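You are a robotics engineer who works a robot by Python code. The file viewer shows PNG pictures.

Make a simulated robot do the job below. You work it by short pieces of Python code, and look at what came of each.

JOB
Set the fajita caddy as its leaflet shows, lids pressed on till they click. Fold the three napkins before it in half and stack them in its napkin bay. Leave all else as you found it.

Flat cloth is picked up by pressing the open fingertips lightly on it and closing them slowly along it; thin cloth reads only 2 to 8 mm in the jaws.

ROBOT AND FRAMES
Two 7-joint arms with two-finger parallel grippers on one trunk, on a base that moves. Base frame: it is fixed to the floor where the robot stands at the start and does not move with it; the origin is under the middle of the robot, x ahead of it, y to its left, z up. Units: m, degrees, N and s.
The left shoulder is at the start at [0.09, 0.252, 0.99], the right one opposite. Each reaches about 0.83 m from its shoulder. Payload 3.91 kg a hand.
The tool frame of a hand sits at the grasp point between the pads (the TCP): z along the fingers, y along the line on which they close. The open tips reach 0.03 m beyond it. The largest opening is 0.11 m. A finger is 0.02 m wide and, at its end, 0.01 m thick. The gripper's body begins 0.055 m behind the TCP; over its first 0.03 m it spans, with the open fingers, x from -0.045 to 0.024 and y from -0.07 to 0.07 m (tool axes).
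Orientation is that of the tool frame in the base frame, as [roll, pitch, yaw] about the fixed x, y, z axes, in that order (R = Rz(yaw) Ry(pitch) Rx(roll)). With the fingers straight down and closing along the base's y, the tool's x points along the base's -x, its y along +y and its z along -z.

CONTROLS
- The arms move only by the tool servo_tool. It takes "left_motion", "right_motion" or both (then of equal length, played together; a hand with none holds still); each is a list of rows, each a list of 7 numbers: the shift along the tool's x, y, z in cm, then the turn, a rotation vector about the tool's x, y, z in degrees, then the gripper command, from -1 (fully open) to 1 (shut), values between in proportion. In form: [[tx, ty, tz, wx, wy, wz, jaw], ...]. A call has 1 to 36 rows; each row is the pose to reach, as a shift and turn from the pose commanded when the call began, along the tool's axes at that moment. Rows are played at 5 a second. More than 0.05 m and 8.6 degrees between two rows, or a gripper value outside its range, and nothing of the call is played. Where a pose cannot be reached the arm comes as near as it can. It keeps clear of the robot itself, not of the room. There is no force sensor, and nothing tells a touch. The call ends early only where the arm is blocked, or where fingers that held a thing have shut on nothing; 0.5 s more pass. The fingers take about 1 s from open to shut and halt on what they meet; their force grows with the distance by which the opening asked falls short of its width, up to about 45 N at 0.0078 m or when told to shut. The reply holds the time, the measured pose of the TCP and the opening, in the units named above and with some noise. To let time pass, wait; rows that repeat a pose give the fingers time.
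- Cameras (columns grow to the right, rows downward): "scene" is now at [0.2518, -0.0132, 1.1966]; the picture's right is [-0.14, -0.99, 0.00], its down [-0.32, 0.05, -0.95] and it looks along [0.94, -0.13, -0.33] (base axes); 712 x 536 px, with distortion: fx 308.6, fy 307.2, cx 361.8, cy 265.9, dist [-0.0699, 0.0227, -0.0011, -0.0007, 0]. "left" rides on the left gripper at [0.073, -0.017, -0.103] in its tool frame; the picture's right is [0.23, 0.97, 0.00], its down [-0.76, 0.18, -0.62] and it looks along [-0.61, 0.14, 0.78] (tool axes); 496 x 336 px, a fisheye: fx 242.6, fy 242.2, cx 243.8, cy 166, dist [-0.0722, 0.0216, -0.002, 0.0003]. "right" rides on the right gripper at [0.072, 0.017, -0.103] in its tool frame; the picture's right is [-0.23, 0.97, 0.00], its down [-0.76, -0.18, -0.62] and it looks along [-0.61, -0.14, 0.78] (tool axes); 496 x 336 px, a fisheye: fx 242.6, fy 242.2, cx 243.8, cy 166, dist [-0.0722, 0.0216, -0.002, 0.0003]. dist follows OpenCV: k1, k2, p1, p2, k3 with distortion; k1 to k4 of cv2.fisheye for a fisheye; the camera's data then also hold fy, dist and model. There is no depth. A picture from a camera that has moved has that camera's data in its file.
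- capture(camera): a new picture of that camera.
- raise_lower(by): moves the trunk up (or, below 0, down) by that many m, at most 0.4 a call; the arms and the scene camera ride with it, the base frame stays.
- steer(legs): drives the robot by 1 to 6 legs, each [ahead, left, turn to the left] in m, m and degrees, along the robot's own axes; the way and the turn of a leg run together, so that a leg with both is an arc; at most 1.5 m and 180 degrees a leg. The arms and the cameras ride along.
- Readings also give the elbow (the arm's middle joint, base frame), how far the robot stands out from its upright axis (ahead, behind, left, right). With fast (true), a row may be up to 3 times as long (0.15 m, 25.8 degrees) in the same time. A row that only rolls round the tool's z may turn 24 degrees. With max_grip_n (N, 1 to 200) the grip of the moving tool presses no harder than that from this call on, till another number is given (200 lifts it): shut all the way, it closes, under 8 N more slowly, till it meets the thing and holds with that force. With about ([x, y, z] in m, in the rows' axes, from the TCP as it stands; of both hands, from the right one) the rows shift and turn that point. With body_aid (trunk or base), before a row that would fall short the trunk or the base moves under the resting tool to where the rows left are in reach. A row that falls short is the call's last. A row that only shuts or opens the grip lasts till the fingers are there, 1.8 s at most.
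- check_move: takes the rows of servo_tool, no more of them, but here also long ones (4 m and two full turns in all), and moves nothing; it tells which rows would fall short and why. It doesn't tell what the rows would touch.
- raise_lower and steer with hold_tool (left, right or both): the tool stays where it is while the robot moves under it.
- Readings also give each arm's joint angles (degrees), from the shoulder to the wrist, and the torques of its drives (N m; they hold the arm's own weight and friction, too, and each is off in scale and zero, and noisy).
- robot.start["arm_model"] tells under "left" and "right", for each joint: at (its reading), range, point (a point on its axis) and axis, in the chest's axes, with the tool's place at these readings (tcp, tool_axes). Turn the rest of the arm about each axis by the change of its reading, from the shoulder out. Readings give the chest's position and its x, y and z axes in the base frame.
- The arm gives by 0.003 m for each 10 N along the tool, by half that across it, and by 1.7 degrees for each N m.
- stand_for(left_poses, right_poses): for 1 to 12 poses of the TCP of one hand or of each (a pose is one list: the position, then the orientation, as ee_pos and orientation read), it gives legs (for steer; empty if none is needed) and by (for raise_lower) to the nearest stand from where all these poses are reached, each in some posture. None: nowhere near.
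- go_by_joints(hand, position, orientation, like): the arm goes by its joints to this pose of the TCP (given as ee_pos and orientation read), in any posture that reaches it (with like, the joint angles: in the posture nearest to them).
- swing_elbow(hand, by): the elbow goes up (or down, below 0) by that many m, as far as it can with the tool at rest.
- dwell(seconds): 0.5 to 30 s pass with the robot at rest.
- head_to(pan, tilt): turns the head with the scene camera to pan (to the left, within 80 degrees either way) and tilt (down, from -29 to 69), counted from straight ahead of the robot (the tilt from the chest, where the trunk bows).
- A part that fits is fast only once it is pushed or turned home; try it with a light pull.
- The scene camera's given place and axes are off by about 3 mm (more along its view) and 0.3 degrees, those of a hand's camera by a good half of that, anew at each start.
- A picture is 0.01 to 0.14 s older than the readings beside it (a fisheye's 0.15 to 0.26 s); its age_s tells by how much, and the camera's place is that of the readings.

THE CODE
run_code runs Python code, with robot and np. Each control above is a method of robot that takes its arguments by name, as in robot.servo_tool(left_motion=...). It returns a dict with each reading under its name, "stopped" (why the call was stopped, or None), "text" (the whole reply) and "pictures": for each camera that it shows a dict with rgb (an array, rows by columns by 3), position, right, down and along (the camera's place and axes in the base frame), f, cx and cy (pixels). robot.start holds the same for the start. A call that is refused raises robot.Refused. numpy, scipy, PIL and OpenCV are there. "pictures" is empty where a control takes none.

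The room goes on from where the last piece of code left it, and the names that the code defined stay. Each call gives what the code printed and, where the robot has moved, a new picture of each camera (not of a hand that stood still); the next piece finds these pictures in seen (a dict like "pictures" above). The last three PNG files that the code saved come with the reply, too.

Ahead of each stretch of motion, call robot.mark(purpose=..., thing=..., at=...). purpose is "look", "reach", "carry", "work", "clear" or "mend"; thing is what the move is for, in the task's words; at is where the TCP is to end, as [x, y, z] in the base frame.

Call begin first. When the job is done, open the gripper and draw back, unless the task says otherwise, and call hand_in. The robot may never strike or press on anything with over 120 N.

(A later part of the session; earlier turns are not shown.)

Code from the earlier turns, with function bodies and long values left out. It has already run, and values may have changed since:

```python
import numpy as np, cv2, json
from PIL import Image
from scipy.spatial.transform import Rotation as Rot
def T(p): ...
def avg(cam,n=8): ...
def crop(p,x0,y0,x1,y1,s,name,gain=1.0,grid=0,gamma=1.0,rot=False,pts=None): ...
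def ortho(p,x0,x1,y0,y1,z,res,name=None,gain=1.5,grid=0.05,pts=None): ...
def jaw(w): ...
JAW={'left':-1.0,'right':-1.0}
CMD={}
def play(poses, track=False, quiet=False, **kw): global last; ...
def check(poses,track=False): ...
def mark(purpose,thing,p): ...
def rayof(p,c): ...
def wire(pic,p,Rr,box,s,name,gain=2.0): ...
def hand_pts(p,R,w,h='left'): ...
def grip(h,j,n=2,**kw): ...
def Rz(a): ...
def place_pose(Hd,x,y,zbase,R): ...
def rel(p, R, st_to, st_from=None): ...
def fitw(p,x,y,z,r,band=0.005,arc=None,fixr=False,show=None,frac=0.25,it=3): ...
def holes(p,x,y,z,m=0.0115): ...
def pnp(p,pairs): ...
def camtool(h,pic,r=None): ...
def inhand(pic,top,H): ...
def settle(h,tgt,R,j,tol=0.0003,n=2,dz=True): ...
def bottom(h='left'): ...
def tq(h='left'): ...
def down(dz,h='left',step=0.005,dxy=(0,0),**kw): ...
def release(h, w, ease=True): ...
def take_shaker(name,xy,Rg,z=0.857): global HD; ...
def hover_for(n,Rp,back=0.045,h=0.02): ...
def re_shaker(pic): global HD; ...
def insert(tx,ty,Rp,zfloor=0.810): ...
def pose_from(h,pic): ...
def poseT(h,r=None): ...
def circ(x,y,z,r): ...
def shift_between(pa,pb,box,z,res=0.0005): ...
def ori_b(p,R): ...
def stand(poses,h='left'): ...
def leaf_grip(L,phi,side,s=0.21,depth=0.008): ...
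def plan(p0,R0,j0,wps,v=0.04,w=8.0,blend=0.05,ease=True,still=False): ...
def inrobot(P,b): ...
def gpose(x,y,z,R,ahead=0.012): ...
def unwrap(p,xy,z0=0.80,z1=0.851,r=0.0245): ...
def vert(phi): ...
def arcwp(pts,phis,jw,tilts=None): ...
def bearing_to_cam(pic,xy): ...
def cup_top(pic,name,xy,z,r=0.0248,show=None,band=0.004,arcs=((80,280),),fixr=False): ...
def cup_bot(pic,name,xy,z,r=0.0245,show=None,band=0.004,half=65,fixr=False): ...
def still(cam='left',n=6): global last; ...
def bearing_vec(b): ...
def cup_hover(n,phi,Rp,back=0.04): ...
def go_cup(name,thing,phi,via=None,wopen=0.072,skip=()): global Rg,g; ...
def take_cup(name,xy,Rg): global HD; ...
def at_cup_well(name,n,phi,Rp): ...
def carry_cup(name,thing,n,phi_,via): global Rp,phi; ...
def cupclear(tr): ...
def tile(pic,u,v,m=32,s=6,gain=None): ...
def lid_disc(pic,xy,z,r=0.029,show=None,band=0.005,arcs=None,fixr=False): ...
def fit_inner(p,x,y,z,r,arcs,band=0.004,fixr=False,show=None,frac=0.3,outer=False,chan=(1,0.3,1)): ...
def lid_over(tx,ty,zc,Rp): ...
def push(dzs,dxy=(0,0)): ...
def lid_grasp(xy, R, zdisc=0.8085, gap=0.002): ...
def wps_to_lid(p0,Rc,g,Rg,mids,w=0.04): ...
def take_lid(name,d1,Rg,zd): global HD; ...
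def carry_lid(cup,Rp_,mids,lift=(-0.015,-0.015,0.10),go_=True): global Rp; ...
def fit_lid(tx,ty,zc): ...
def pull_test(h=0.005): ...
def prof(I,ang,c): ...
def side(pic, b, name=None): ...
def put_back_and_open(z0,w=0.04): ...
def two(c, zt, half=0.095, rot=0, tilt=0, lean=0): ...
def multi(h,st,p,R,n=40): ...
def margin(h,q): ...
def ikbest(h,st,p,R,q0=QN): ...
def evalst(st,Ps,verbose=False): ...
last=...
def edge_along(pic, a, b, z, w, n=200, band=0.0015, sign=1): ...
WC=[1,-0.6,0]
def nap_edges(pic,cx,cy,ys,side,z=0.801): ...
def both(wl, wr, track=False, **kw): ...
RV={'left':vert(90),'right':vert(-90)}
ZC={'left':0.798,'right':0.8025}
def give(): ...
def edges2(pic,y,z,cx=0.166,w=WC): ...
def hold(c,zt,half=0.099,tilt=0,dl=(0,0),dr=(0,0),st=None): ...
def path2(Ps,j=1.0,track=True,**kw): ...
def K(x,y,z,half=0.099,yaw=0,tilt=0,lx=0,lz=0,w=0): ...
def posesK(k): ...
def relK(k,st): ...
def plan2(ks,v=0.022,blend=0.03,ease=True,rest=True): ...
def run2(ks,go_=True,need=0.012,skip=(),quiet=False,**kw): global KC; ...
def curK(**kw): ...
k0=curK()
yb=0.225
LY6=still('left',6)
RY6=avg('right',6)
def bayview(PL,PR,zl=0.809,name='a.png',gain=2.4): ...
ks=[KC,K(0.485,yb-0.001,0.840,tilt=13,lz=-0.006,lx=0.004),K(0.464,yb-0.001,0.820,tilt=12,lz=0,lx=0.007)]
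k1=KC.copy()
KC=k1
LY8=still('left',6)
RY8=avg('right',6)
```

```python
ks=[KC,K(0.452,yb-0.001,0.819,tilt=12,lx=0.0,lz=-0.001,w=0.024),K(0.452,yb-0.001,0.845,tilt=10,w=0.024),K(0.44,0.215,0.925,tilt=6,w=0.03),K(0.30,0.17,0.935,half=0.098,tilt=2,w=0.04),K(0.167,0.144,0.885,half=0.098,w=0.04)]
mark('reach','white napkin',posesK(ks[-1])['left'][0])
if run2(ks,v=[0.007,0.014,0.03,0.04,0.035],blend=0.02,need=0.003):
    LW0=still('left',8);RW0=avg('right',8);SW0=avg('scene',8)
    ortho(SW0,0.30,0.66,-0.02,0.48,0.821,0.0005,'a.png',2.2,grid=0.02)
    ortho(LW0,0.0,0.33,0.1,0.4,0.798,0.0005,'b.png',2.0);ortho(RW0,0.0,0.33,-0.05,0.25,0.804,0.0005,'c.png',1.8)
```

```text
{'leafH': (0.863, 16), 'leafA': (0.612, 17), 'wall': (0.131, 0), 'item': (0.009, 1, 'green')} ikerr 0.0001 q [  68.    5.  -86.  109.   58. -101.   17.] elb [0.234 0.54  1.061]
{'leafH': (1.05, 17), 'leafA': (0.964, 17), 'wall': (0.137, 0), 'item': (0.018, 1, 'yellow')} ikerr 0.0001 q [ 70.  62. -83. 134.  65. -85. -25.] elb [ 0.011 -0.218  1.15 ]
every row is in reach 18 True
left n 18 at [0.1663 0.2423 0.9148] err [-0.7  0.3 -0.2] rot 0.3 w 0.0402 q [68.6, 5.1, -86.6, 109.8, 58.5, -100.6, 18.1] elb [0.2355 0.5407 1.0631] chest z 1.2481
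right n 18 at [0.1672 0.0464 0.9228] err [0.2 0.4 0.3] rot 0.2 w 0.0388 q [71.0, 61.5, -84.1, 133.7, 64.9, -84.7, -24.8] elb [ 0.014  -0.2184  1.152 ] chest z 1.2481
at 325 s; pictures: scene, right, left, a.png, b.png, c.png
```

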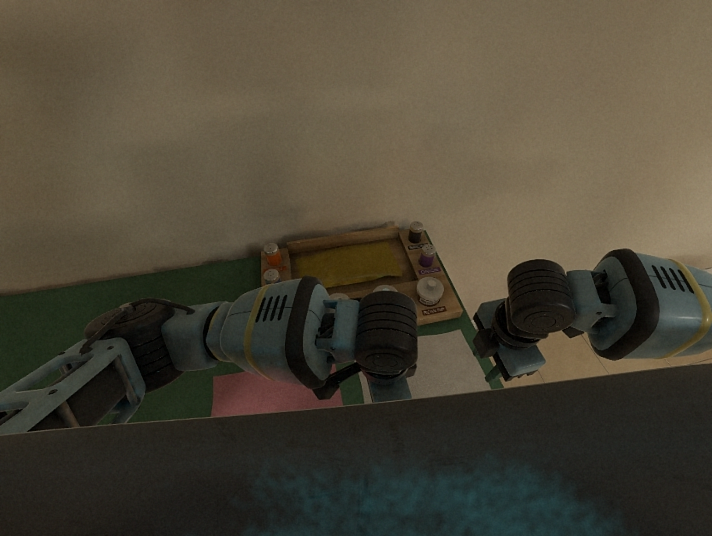

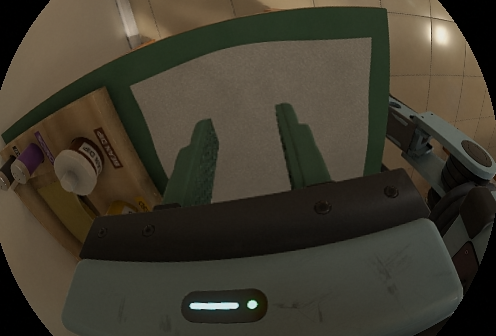

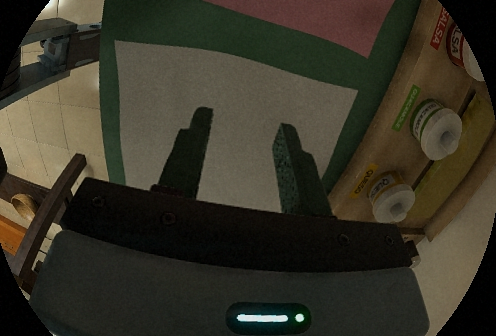

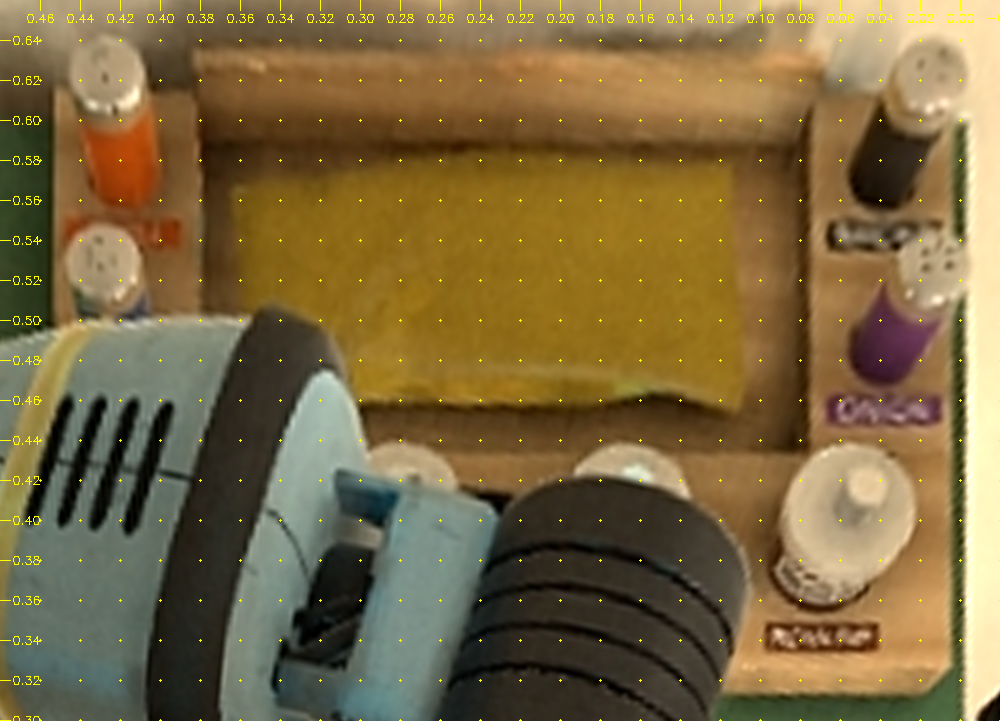

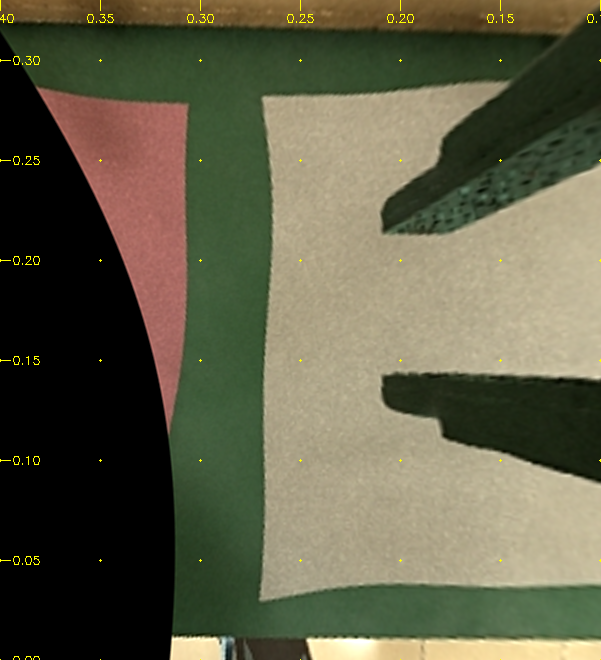

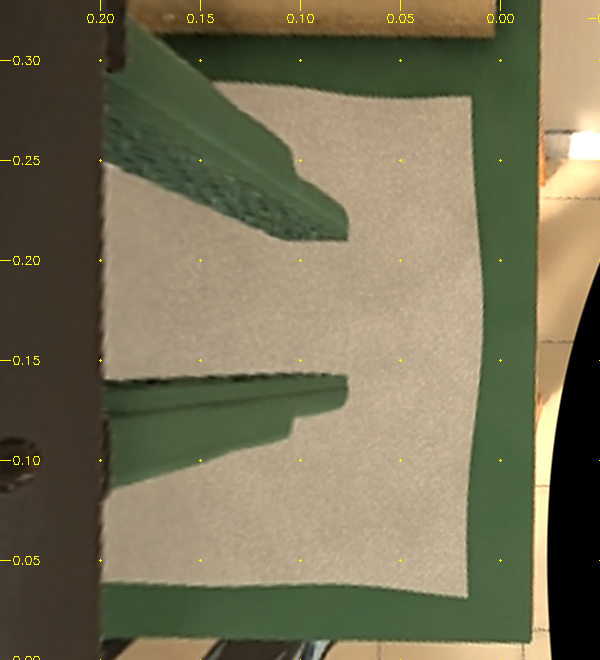

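```python
def nap(pic,ys,yside,s,z,cx=0.161,w=WC):
    m=[]
    for y in ys:
        f,c1=edge_along(pic,(cx+0.105,y),(cx+0.142,y),z,w);n,c2=edge_along(pic,(cx-0.105,y),(cx-0.142,y),z,w)
        print('Y %.3f far %.4f near %.4f mid %.4f len %.4f'%(y,f[0],n[0],(f[0]+n[0])/2,f[0]-n[0]),c1,c2);m.append((f[0]+n[0])/2)
    e,c=edge_along(pic,(cx,yside-s*0.018),(cx,yside+s*0.018),z,w);print('side %.4f'%e[1],c,'mean mid %.4f'%np.mean(m))
nap(LW0,[0.255,0.24,0.21,0.18,0.16],0.265,1,0.798);nap(RW0,[0.025,0.04,0.07,0.10,0.125],0.01,-1,0.804)
```

```text
Y 0.255 far 0.2823 near 0.0325 mid 0.1574 len 0.2498 33.9 30.1
Y 0.240 far 0.2827 near 0.0351 mid 0.1589 len 0.2476 34.6 29.7
Y 0.210 far 0.2838 near 0.0382 mid 0.1610 len 0.2455 35.8 30.5
Y 0.180 far 0.2871 near 0.0377 mid 0.1624 len 0.2494 34.8 30.6
Y 0.160 far 0.2945 near 0.0369 mid 0.1657 len 0.2575 0.3 32.1
side 0.2673 34.1 mean mid 0.1611
Y 0.025 far 0.2819 near 0.0323 mid 0.1571 len 0.2496 41.2 39.8
Y 0.040 far 0.2810 near 0.0340 mid 0.1575 len 0.2470 38.9 39.3
Y 0.070 far 0.2821 near 0.0375 mid 0.1598 len 0.2446 39.4 40.0
Y 0.100 far 0.2863 near 0.0379 mid 0.1621 len 0.2485 40.1 38.4
Y 0.125 far 0.2899 near 0.0375 mid 0.1637 len 0.2524 8.9 37.4
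side 0.0089 40.3 mean mid 0.1600
at 325 s; pictures: none, as the robot has not moved
```

```python
RVt={'left':Rot.from_euler('y',0.5,degrees=True).as_matrix()@RV['left'],'right':RV['right']}
def touch(G,ZP,name,w=0.04):
    tr={}
    for h in G:
        p0=CMD[h][0];g=np.r_[G[h],ZP[h]+0.03]
        tr[h]=[(np.r_[p0[:2]+(g[:2]-p0[:2])*a,g[2]+(p0[2]-g[2])*b if b>0.2 else g[2]+b/10],RVt[h],jaw(w)) for a,b in ((0.3,0.82),(0.7,0.55),(1,0.28),(1,0.12),(1,0.05),(1,0),(1,0))]
    ck=check(tr,True);assert ck.startswith('every'),ck
    mark('reach',name,tr['left'][-1][0]);play(tr,track=True,quiet=True);give()
G={'left':np.array([0.1603,0.239]),'right':np.array([0.1598,0.037])};ZP={'left':0.7935,'right':0.8008}
touch(G,ZP,'white napkin')
def halves(pl=None,pr=None):
    o={}
    for h,pic in (('left',pl or avg('left',6)),('right',pr or avg('right',6))):
        p,Rr=poseT(h);t=p+0.03*Rr[:,2];z=ZC[h]
        f,c1=edge_along(pic,(t[0]+0.075,t[1]),(t[0]+0.142,t[1]),z,WC);n,c2=edge_along(pic,(t[0]-0.075,t[1]),(t[0]-0.142,t[1]),z,WC)
        print(h,'far %.4f near %.4f | from fingers: far %.4f near %.4f'%(f[0],n[0],f[0]-t[0],t[0]-n[0]));o[h]=(f[0]-t[0],t[0]-n[0],pic)
    return o
H0=halves()
```

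```text
left tip z 0.7971 give [0.  0.4 3.6] rot [-0.2 -0.4 -0.2] w 0.0403 tq [ 8.43 -4.47  3.25  2.76]
right tip z 0.8041 give [-0.5  0.6  3.3] rot [-0.  -0.1 -0.2] w 0.0388 tq [7.18 3.82 4.16 2.54]
left far 0.2822 near 0.0357 | from fingers: far 0.1219 near 0.1246
right far 0.2820 near 0.0345 | from fingers: far 0.1226 near 0.1249
at 327 s; pictures: scene, right, left
```

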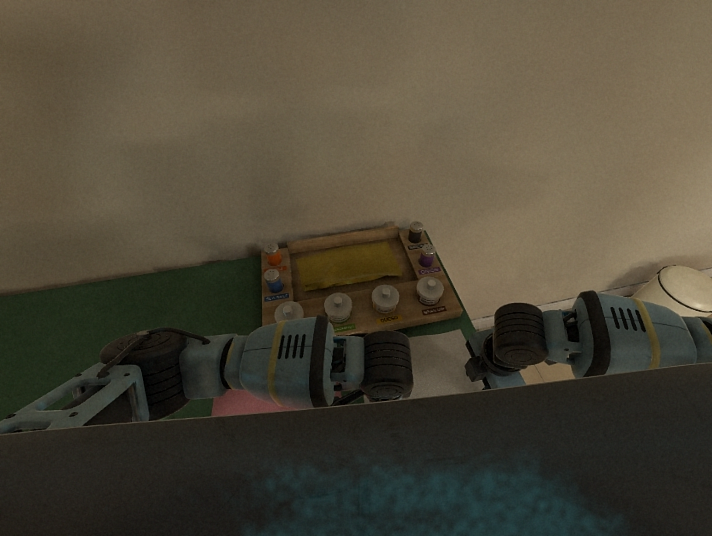

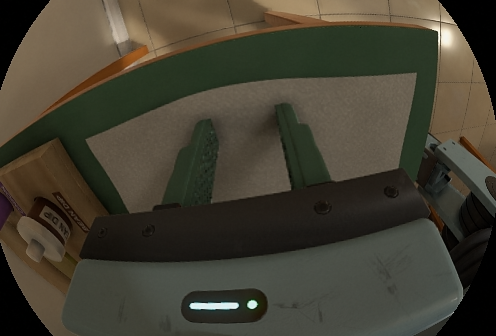

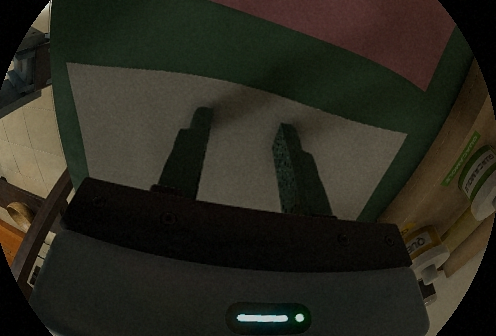

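```python
def close_to(ws):
    play({h:[(CMD[h][0],CMD[h][1],jaw(w)) for w in ws] for h in G},track=True,quiet=True)
mark('work','white napkin',CMD['left'][0])
close_to((0.036,0.032,0.028,0.024,0.024));H1=halves()
ok=all(abs(H1[h][0]-H1[h][1])<0.007 for h in G)
if ok:
    close_to((0.020,0.016,0.012,0.008,0.004,0,0));H1=halves()
give();crop(H1['left'][2],40,20,456,230,2.5,'a.png',2);crop(H1['right'][2],40,20,456,230,2.5,'b.png',1.8)
```

```text
left far 0.2756 near 0.0382 | from fingers: far 0.1139 near 0.1236
right far 0.2757 near 0.0392 | from fingers: far 0.1162 near 0.1202
left tip z 0.7970 give [ 1.5 -0.2  3.5] rot [-0.  -0.4 -0. ] w 0.0239 tq [ 7.9  -4.47  3.18  3.72]
right tip z 0.8040 give [-0.4  0.9  3.2] rot [ 0.  -0.2  0.2] w 0.0242 tq [7.51 4.02 4.66 2.48]
at 329 s; pictures: scene, right, left, a.png, b.png
```

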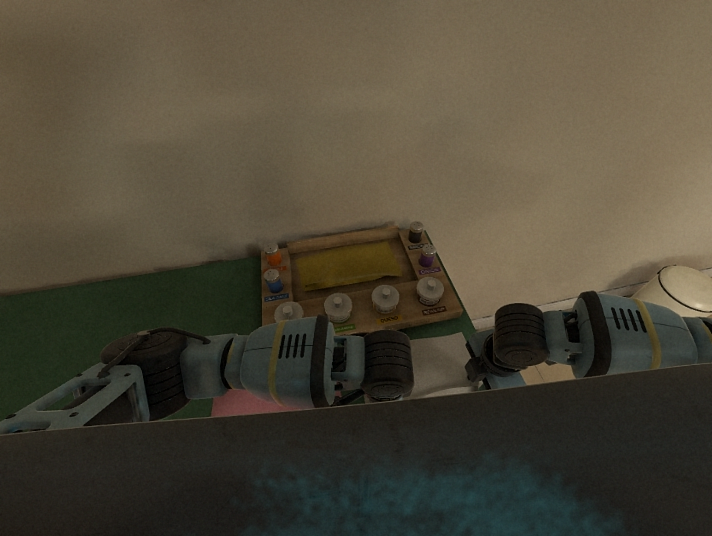

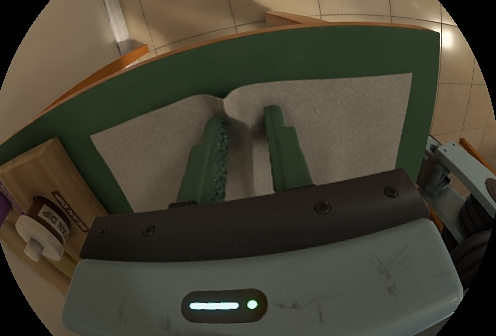

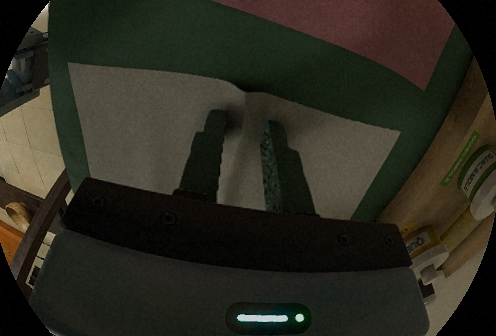

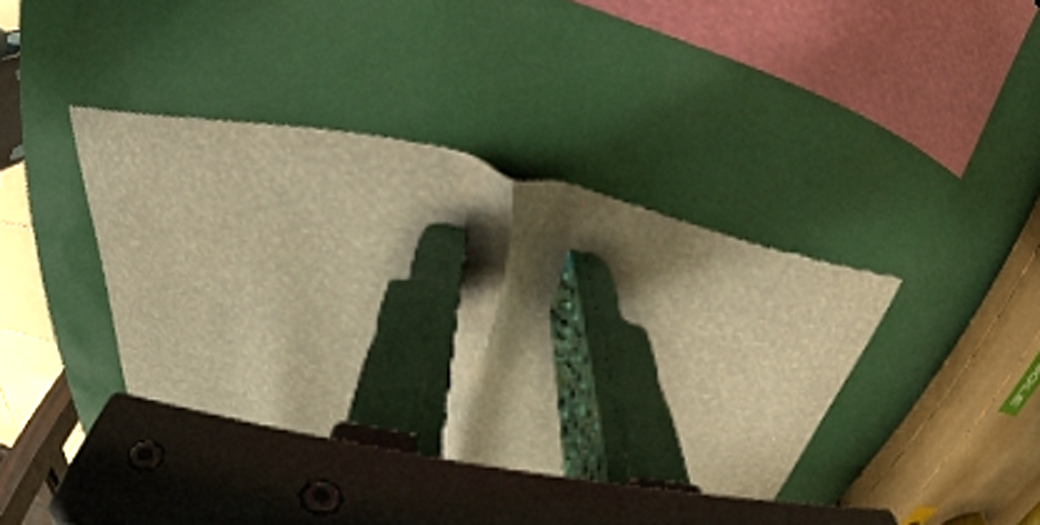

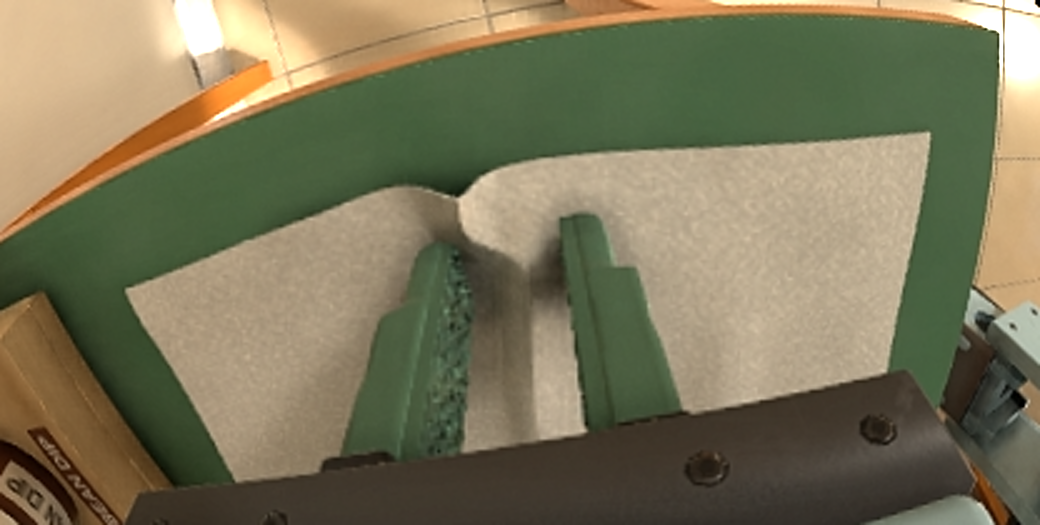

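```python
CMD['left']=(CMD['left'][0],Rot.from_euler('y',-0.1,degrees=True).as_matrix()@RV['left'])
play({'left':[(*CMD['left'],jaw(.024))]},track=True,quiet=True)
close_to((0.020,0.016,0.012,0.012));H1=halves();give()
```

```text
left far 0.2698 near 0.0444 | from fingers: far 0.1082 near 0.1172
right far 0.2687 near 0.0444 | from fingers: far 0.1095 near 0.1149
left tip z 0.7970 give [ 1.4 -0.4  3.5] rot [-0.   0.3 -0.3] w 0.0118 tq [ 8.34 -3.14  3.09  3.29]
right tip z 0.8040 give [-0.7  1.1  3.2] rot [-0.  -0.2 -0.2] w 0.0122 tq [7.5  5.57 4.63 2.16]
at 331 s; pictures: scene, right, left
```

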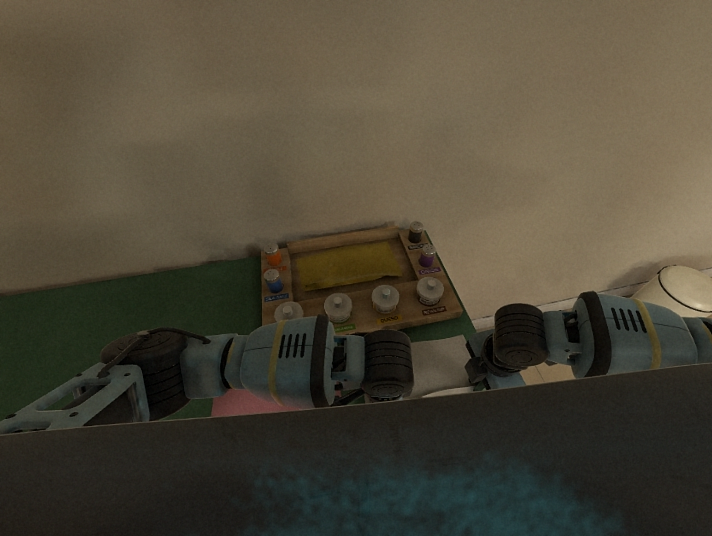

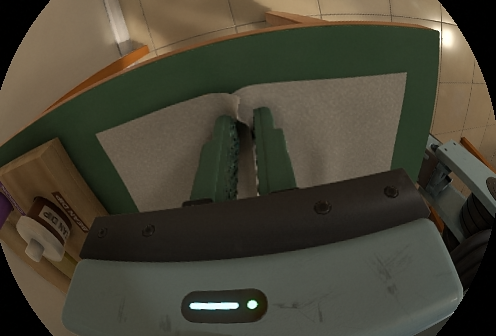

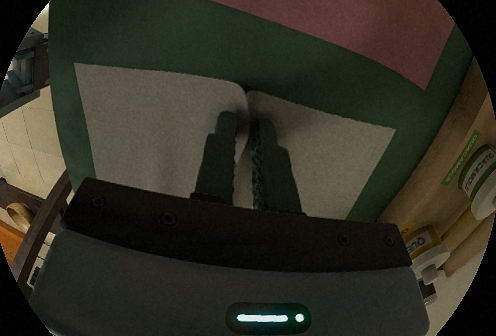

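```python
close_to((0.008,0.004,0,0));H1=halves();give()
assert all(0.0008<last[h+'_gripper_width']<0.008 for h in G)
cyw=(G['left'][1]+G['right'][1])/2
k0=K(0.160,cyw,0.7935,half=0.101)
ks=[k0,K(0.160,cyw,0.83,half=0.099),K(0.165,cyw,0.915,half=0.099),K(0.25,cyw+0.025,1.02,half=0.099,tilt=8),K(0.42,0.215,1.025,half=0.0985,tilt=11),K(0.50,0.222,1.015,half=0.0985,tilt=13)]
mark('work','white napkin',posesK(ks[-1])['left'][0])
if run2(ks,v=[0.016,0.022,0.028,0.028,0.025],blend=0.03):
    LW4=still('left',6);RW4=avg('right',6);SW4=avg('scene',6)
    crop(LW4,80,0,416,210,3,'a.png',2.4);crop(RW4,80,0,416,210,3,'b.png',2.2);crop(SW4,220,150,480,380,4,'c.png',2.2)
```

```text
STOPPED stopped in row 1 (right hand): the held thing left the tool; the commanded pose is now the measured one
left far 0.2675 near 0.0461 | from fingers: far 0.1062 near 0.1152
right far 0.2583 near 0.0523 | from fingers: far 0.0968 near 0.1092
Traceback (most recent call last):
  File "code139", line 1, in <module>
    close_to((0.008,0.004,0,0));H1=halves();give()
                                            ~~~~^^
  File "code119", line 5, in give
    p,Rr=poseT(h);print(h,'tip z %.4f'%(p+0.03*Rr[:,2])[2],'give',np.round((p-CMD[h][0])*1000,1),'rot',np.round(Rot.from_matrix(Rr@CMD[h][1].T).as_rotvec(degrees=True),1),'w',last[h+'_gripper_width'],'tq',tq(h)[:4])
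                                                                              ~~~^^^
KeyError: 'left'
at 333 s; pictures: scene, right, left
```

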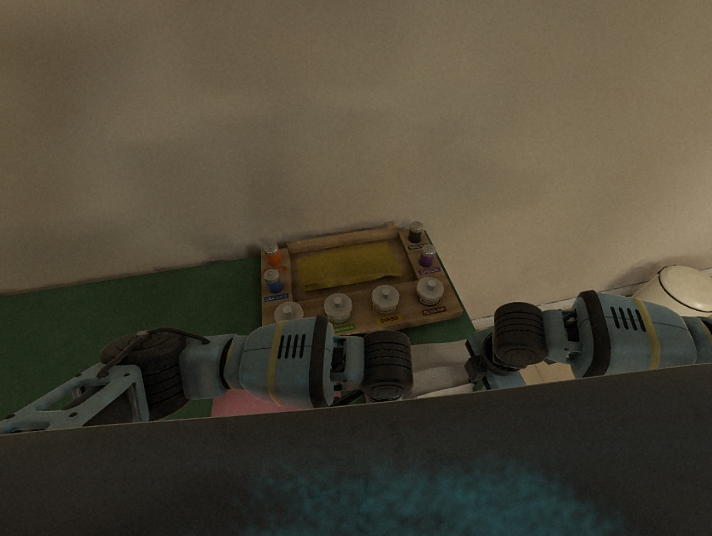

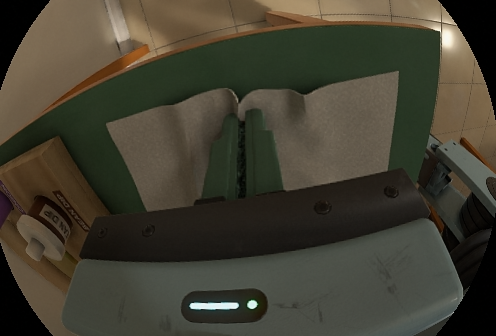

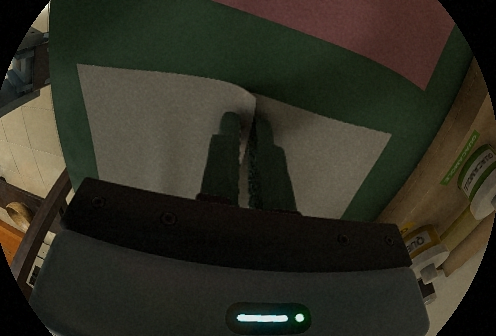

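```python
print(last['text'][:900]);print(last['left_gripper_width'],last['right_gripper_width'],poseT('left')[0],poseT('right')[0],JAW)
A_=avg('left',10);B_=avg('right',10)
crop(A_,160,60,320,200,6,'a.png',2.5,10);crop(B_,140,60,340,200,5,'b.png',2.2,10)
```

```text
time_s: 332.3
left_ee_pos: [0.8439, -1.0656, 0.8273]
left_orientation: [-179.9, 0.1, 28.8]
left_gripper_width: 0.0074
left_joint angles: [62.1, 5.0, -93.1, 100.7, 50.2, -91.2, 13.7]
left_joint torques: [11.76, -4.42, 6.14, 4.58, 0.03, -0.11, -0.15]
left_elbow: [1.135, -0.9631, 1.0301]
right_ee_pos: [0.6686, -1.1644, 0.8336]
right_orientation: [-179.8, 0.1, -151.0]
right_gripper_width: 0.0022
right_joint angles: [61.6, 59.5, -88.7, 124.8, 53.5, -75.2, -27.5]
right_joint torques: [9.42, 4.92, 6.29, 3.58, -0.04, -0.15, 0.0]
right_elbow: [0.3749, -1.147, 1.1192]
left joints allow a turn about the tool's z of: [200.0, -180.0]
right joints allow a turn about the tool's z of: [250.0, -150.0]
trunk travel left (down, up): [-0.496, 0.018]
robot x, y, heading: [0.8024, -0.7989, -68.4]
stands out: [0.35, 0.28, 0.32, 0.59]
chest position: [0.8001, -0.7979, 1.2475]
chest axes: [[0.3583, -0.9116, -0.2
0.0074 0.0022 [0.1614 0.2387 0.8275] [0.1614 0.0378 0.8344] {'left': 1.0, 'right': 1.0}
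at 333 s; pictures: a.png, b.png
```

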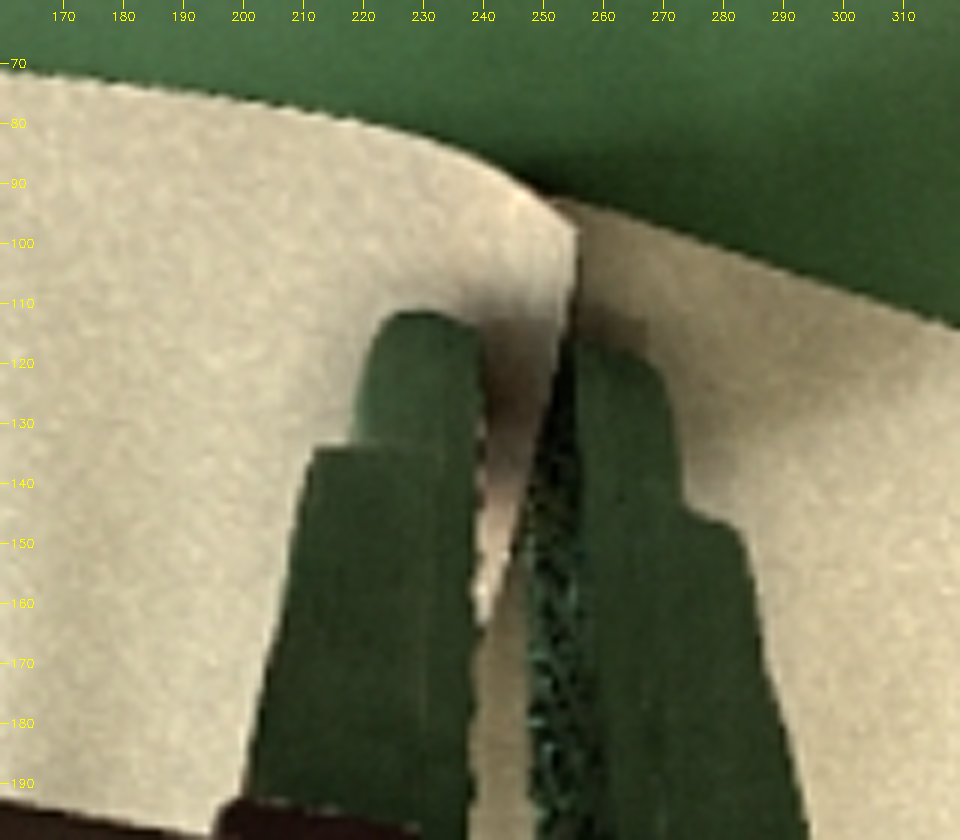

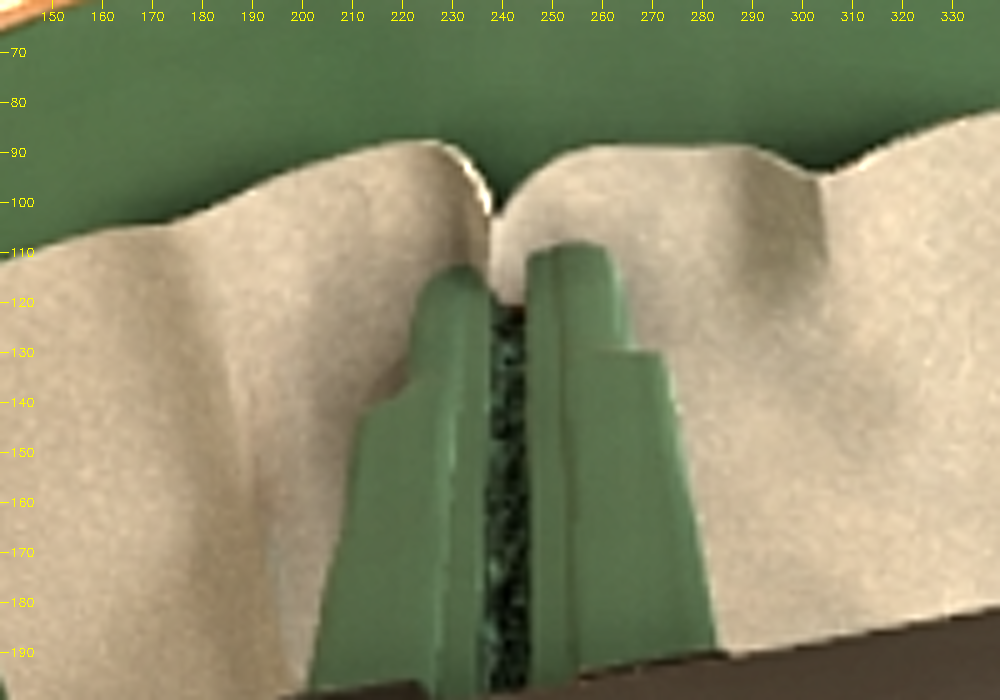

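```python
for h in G: CMD[h]=poseT(h)
play({h:[(CMD[h][0]-[0,0,0.0015],CMD[h][1],1.0)]*3 for h in G},track=True,quiet=True)
if not last['stopped']: give()
H1=halves()
crop(H1['left'][2],40,20,456,230,2.5,'a.png',2.3);crop(H1['right'][2],40,20,456,230,2.5,'b.png',2)
```

```text
left tip z 0.7973 give [-0.2 -0.   1.2] rot [-0. -0.  0.] w 0.0018 tq [11.29 -4.38  4.9   3.76]
right tip z 0.8042 give [-1.   0.4  1.4] rot [-0. -0.  0.] w 0.002 tq [9.02 4.92 5.62 3.37]
left far 0.2677 near 0.0497 | from fingers: far 0.1065 near 0.1115
right far 0.2566 near 0.0506 | from fingers: far 0.0961 near 0.1098
at 334 s; pictures: scene, right, left, a.png, b.png
```

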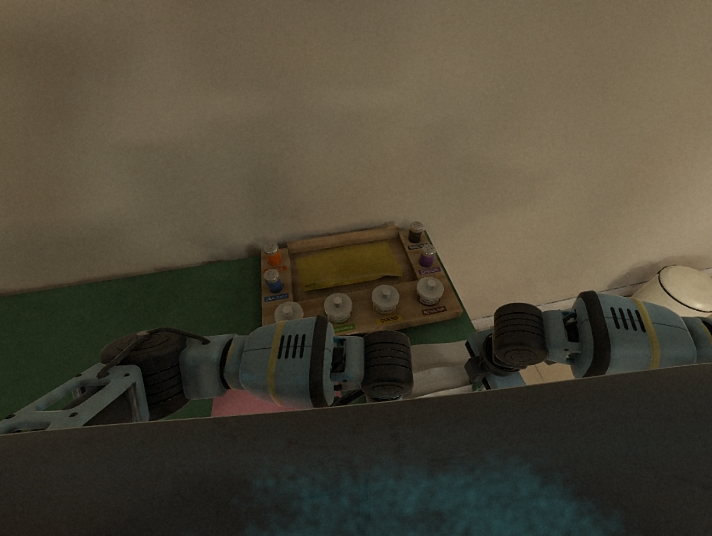

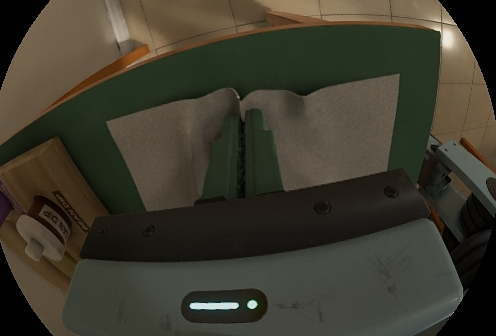

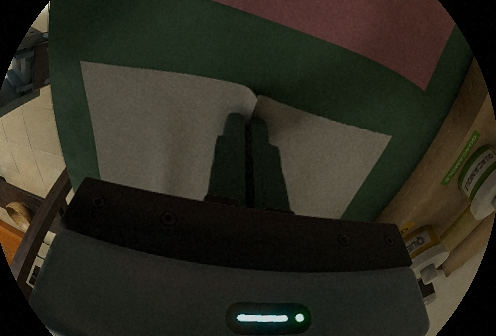

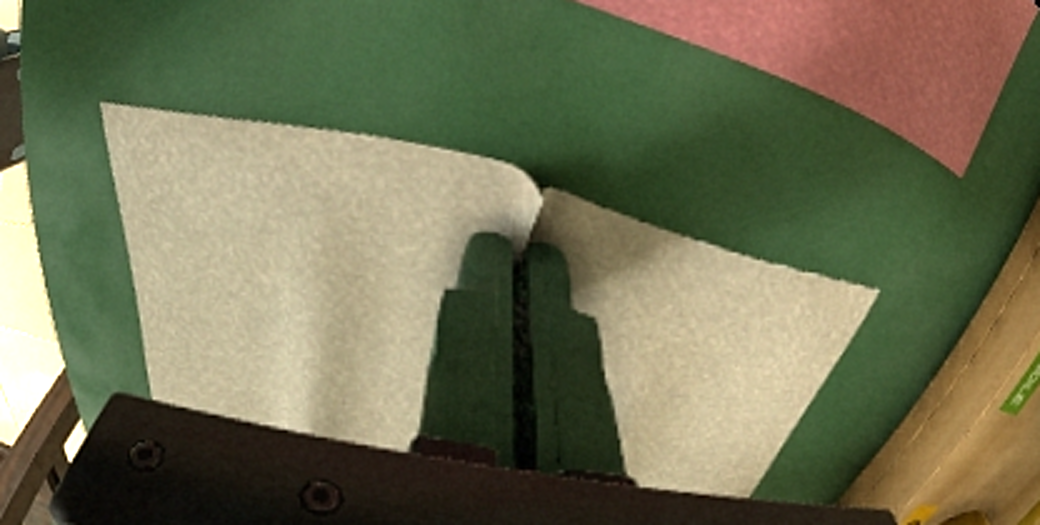

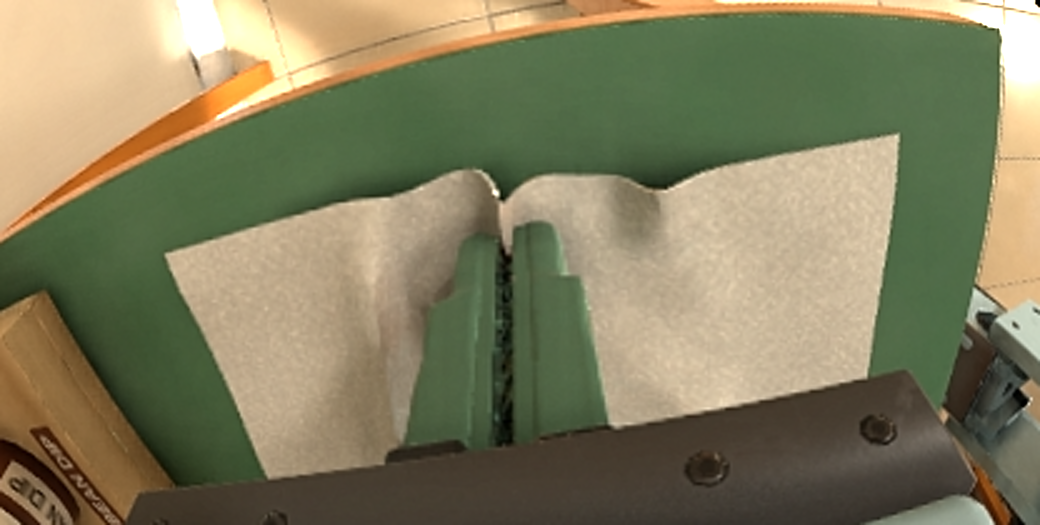

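```python
cyw=0.138
k0=K(0.161,cyw,0.796,half=0.1005)
ks=[k0,K(0.161,cyw,0.83,half=0.099),K(0.165,cyw,0.915,half=0.099),K(0.25,cyw+0.025,1.02,half=0.099,tilt=8),K(0.42,0.215,1.025,half=0.0985,tilt=11),K(0.50,0.222,1.015,half=0.0985,tilt=13)]
mark('work','white napkin',posesK(ks[-1])['left'][0])
if run2(ks,v=[0.016,0.022,0.028,0.028,0.025],blend=0.03):
    LW4=still('left',6);RW4=avg('right',6);SW4=avg('scene',6)
    crop(LW4,80,0,416,210,3,'a.png',2.4);crop(RW4,80,0,416,210,3,'b.png',2.2);crop(SW4,220,150,480,380,4,'c.png',2.2)
```

```text
{'leafH': (0.844, 0), 'leafA': (0.612, 23), 'wall': (0.101, 23), 'item': (0.117, 0, 'green')} ikerr 0.0 q [ 90.  12. -72.  70.  62. -94. -29.] elb [0.285 0.577 1.184]
{'leafH': (1.042, 0), 'leafA': (0.964, 23), 'wall': (0.101, 23), 'item': (0.116, 0, 'brown')} ikerr 0.0001 q [ 93.  20. -76.  69.  70. -87. -51.] elb [ 0.196 -0.049  1.203]
every row is in reach 24 True
left n 24 at [0.4936 0.3194 1.0437] err [ 0.3 -1.1 -0.5] rot 0.1 w 0.0018 q [96.5, 13.6, -84.3, 70.7, 72.2, -87.0, -25.7] elb [0.2893 0.584  1.218 ] chest z 1.2479
right n 24 at [0.4922 0.1225 1.0516] err [-1.  -1.  -0.1] rot 0.2 w 0.002 q [93.0, 20.2, -76.1, 69.3, 70.2, -87.2, -50.6] elb [ 0.1961 -0.0501  1.203 ] chest z 1.2479
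at 340 s; pictures: scene, right, left, a.png, b.png, c.png
```

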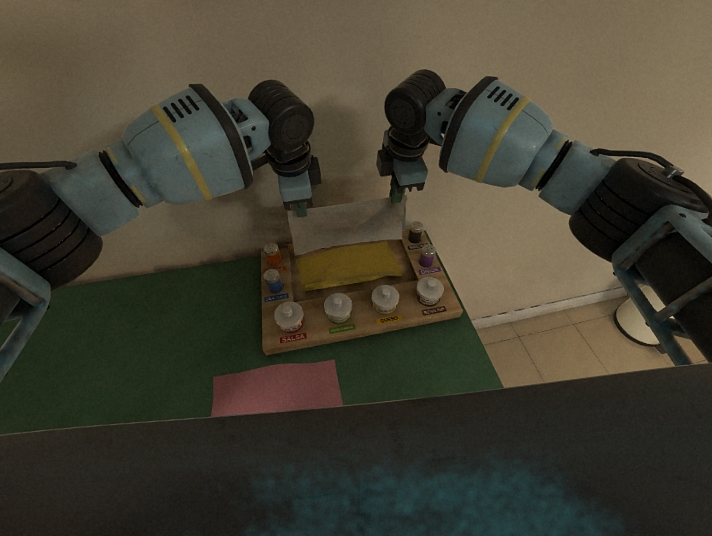

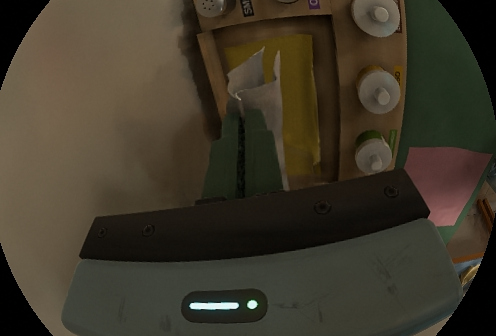

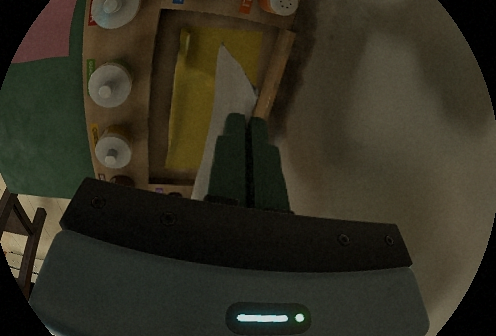

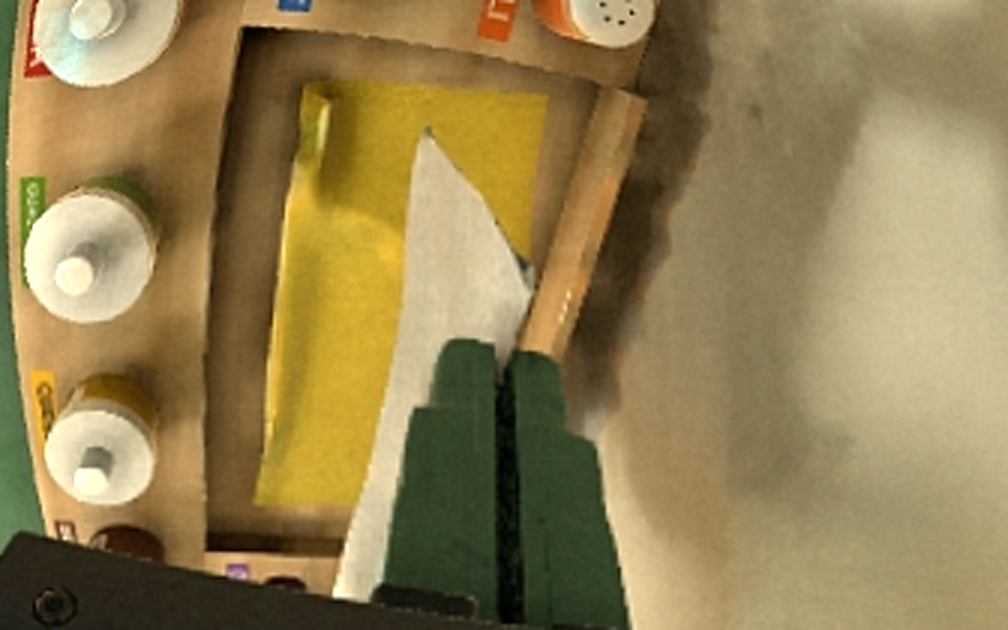

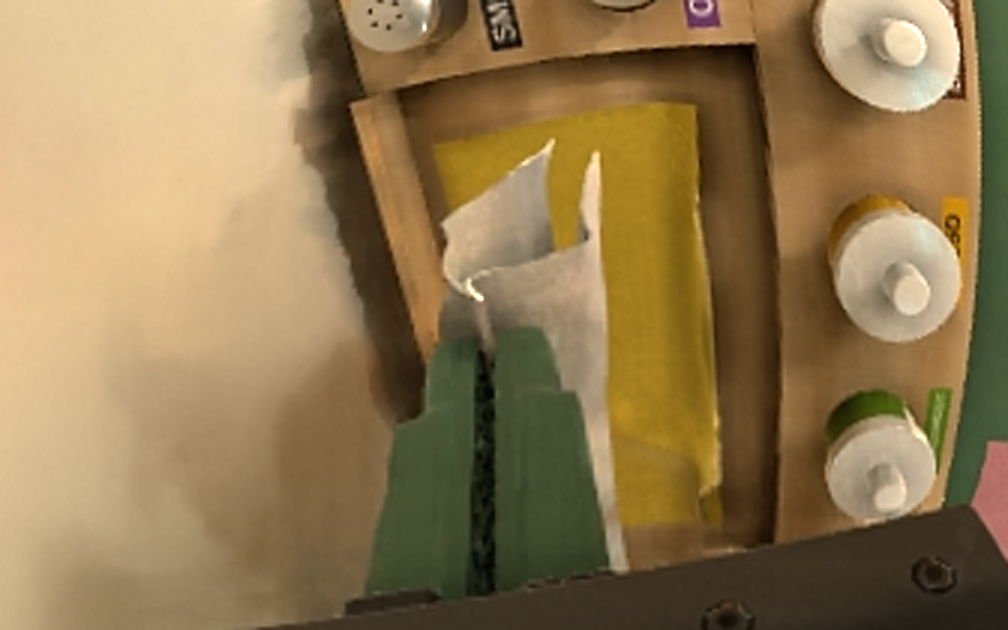

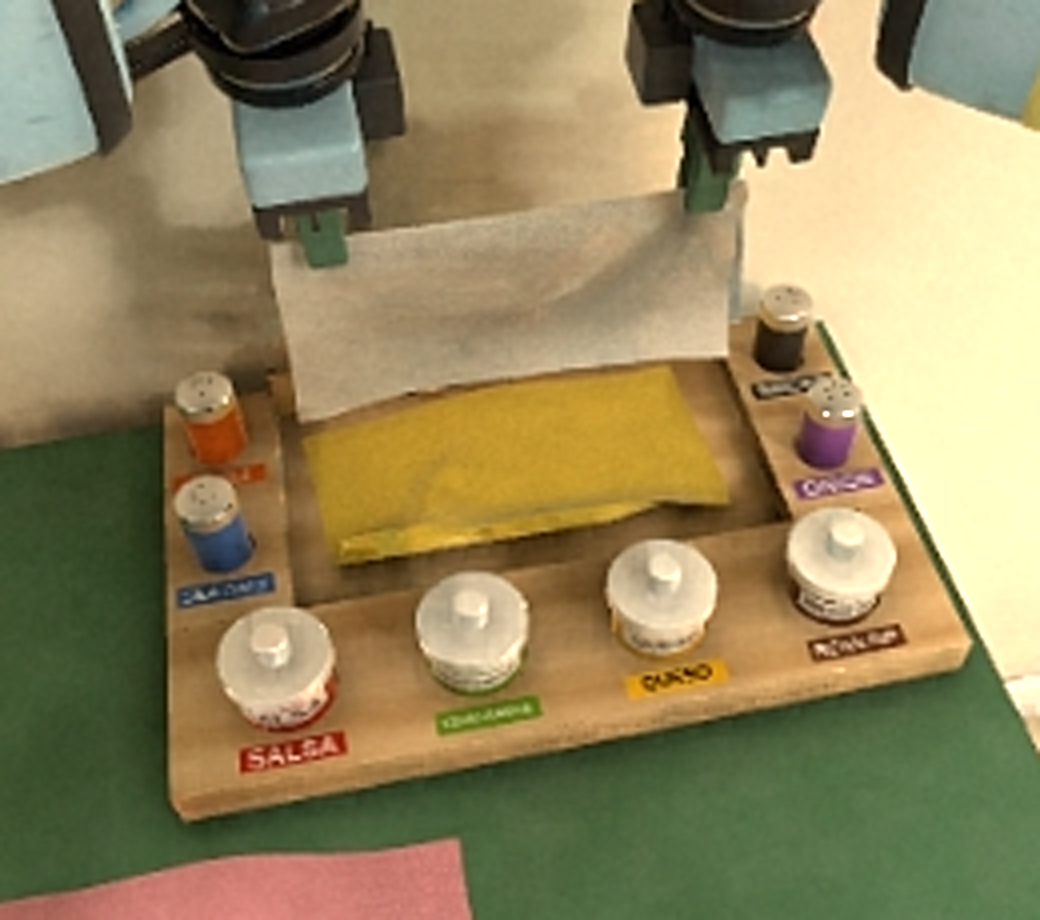

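```python
yb=0.2255
def laykeys(dz,xb=0.573,xf=0.459,zf=0.826,half=0.0985):
    return [K(0.545,yb,0.985+dz,half=half,tilt=14),K(xb-0.008,yb,0.952+dz,half=half,tilt=16),K(xb,yb,0.925+dz,half=half,tilt=16),K(xb-0.018,yb,0.910+dz,half=half,tilt=16),K(xb-0.058,yb,0.873+dz,half=half,tilt=14),K(xb-0.093,yb,0.841+dz,half=half,tilt=13),K(xf,yb,zf,half=half,tilt=12)]
ks=[KC]+laykeys(0.003)
mark('carry','white napkin',posesK(ks[-1])['left'][0])
if run2(ks,v=[0.02,0.018,0.012,0.010,0.012,0.012,0.011],blend=0.012,need=0.004):
    LW7=still('left',6);RW7=avg('right',6);bayview(LW7,RW7,zl=0.813,name='c.png',gain=2.2);give()
    crop(LW7,150,40,380,210,4,'a.png',2.4);crop(RW7,100,40,330,210,4,'b.png',2.2)
```

```text
{'leafH': (1.002, 22), 'leafA': (0.612, 23), 'wall': (0.035, 7), 'item': (0.016, 22, 'green')} ikerr 0.0002 q [ 80.  13. -92.  69.  61. -72. -20.] elb [0.268 0.584 1.123]
{'leafH': (1.151, 22), 'leafA': (0.964, 23), 'wall': (0.035, 7), 'item': (0.024, 23, 'yellow')} ikerr 0.0002 q [ 77.  21. -83.  70.  61. -71. -47.] elb [ 0.169 -0.051  1.112]
every row is in reach 24 True
left n 24 at [0.4531 0.3237 0.8543] err [ 0.3 -0.3 -1. ] rot 0.3 w 0.0018 q [79.6, 13.1, -91.3, 69.4, 60.5, -72.5, -20.9] elb [0.2665 0.584  1.1191] chest z 1.2478
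right n 24 at [0.4522 0.1269 0.8628] err [-0.6 -0.1 -0. ] rot 0.3 w 0.002 q [76.3, 20.9, -82.4, 69.4, 60.3, -71.6, -46.6] elb [ 0.1688 -0.05    1.1099] chest z 1.2478
left tip z 0.8250 give [ 0.2 -0.4 -1. ] rot [ 0.1  0.3 -0.1] w 0.0018 tq [19.75 -1.9   6.77  2.39]
right tip z 0.8336 give [-0.6 -0.3  0.2] rot [-0.1  0.2 -0.1] w 0.002 tq [18.28 -0.07  7.44  2.78]
at 345 s; pictures: scene, right, left, c.png, a.png, b.png
```

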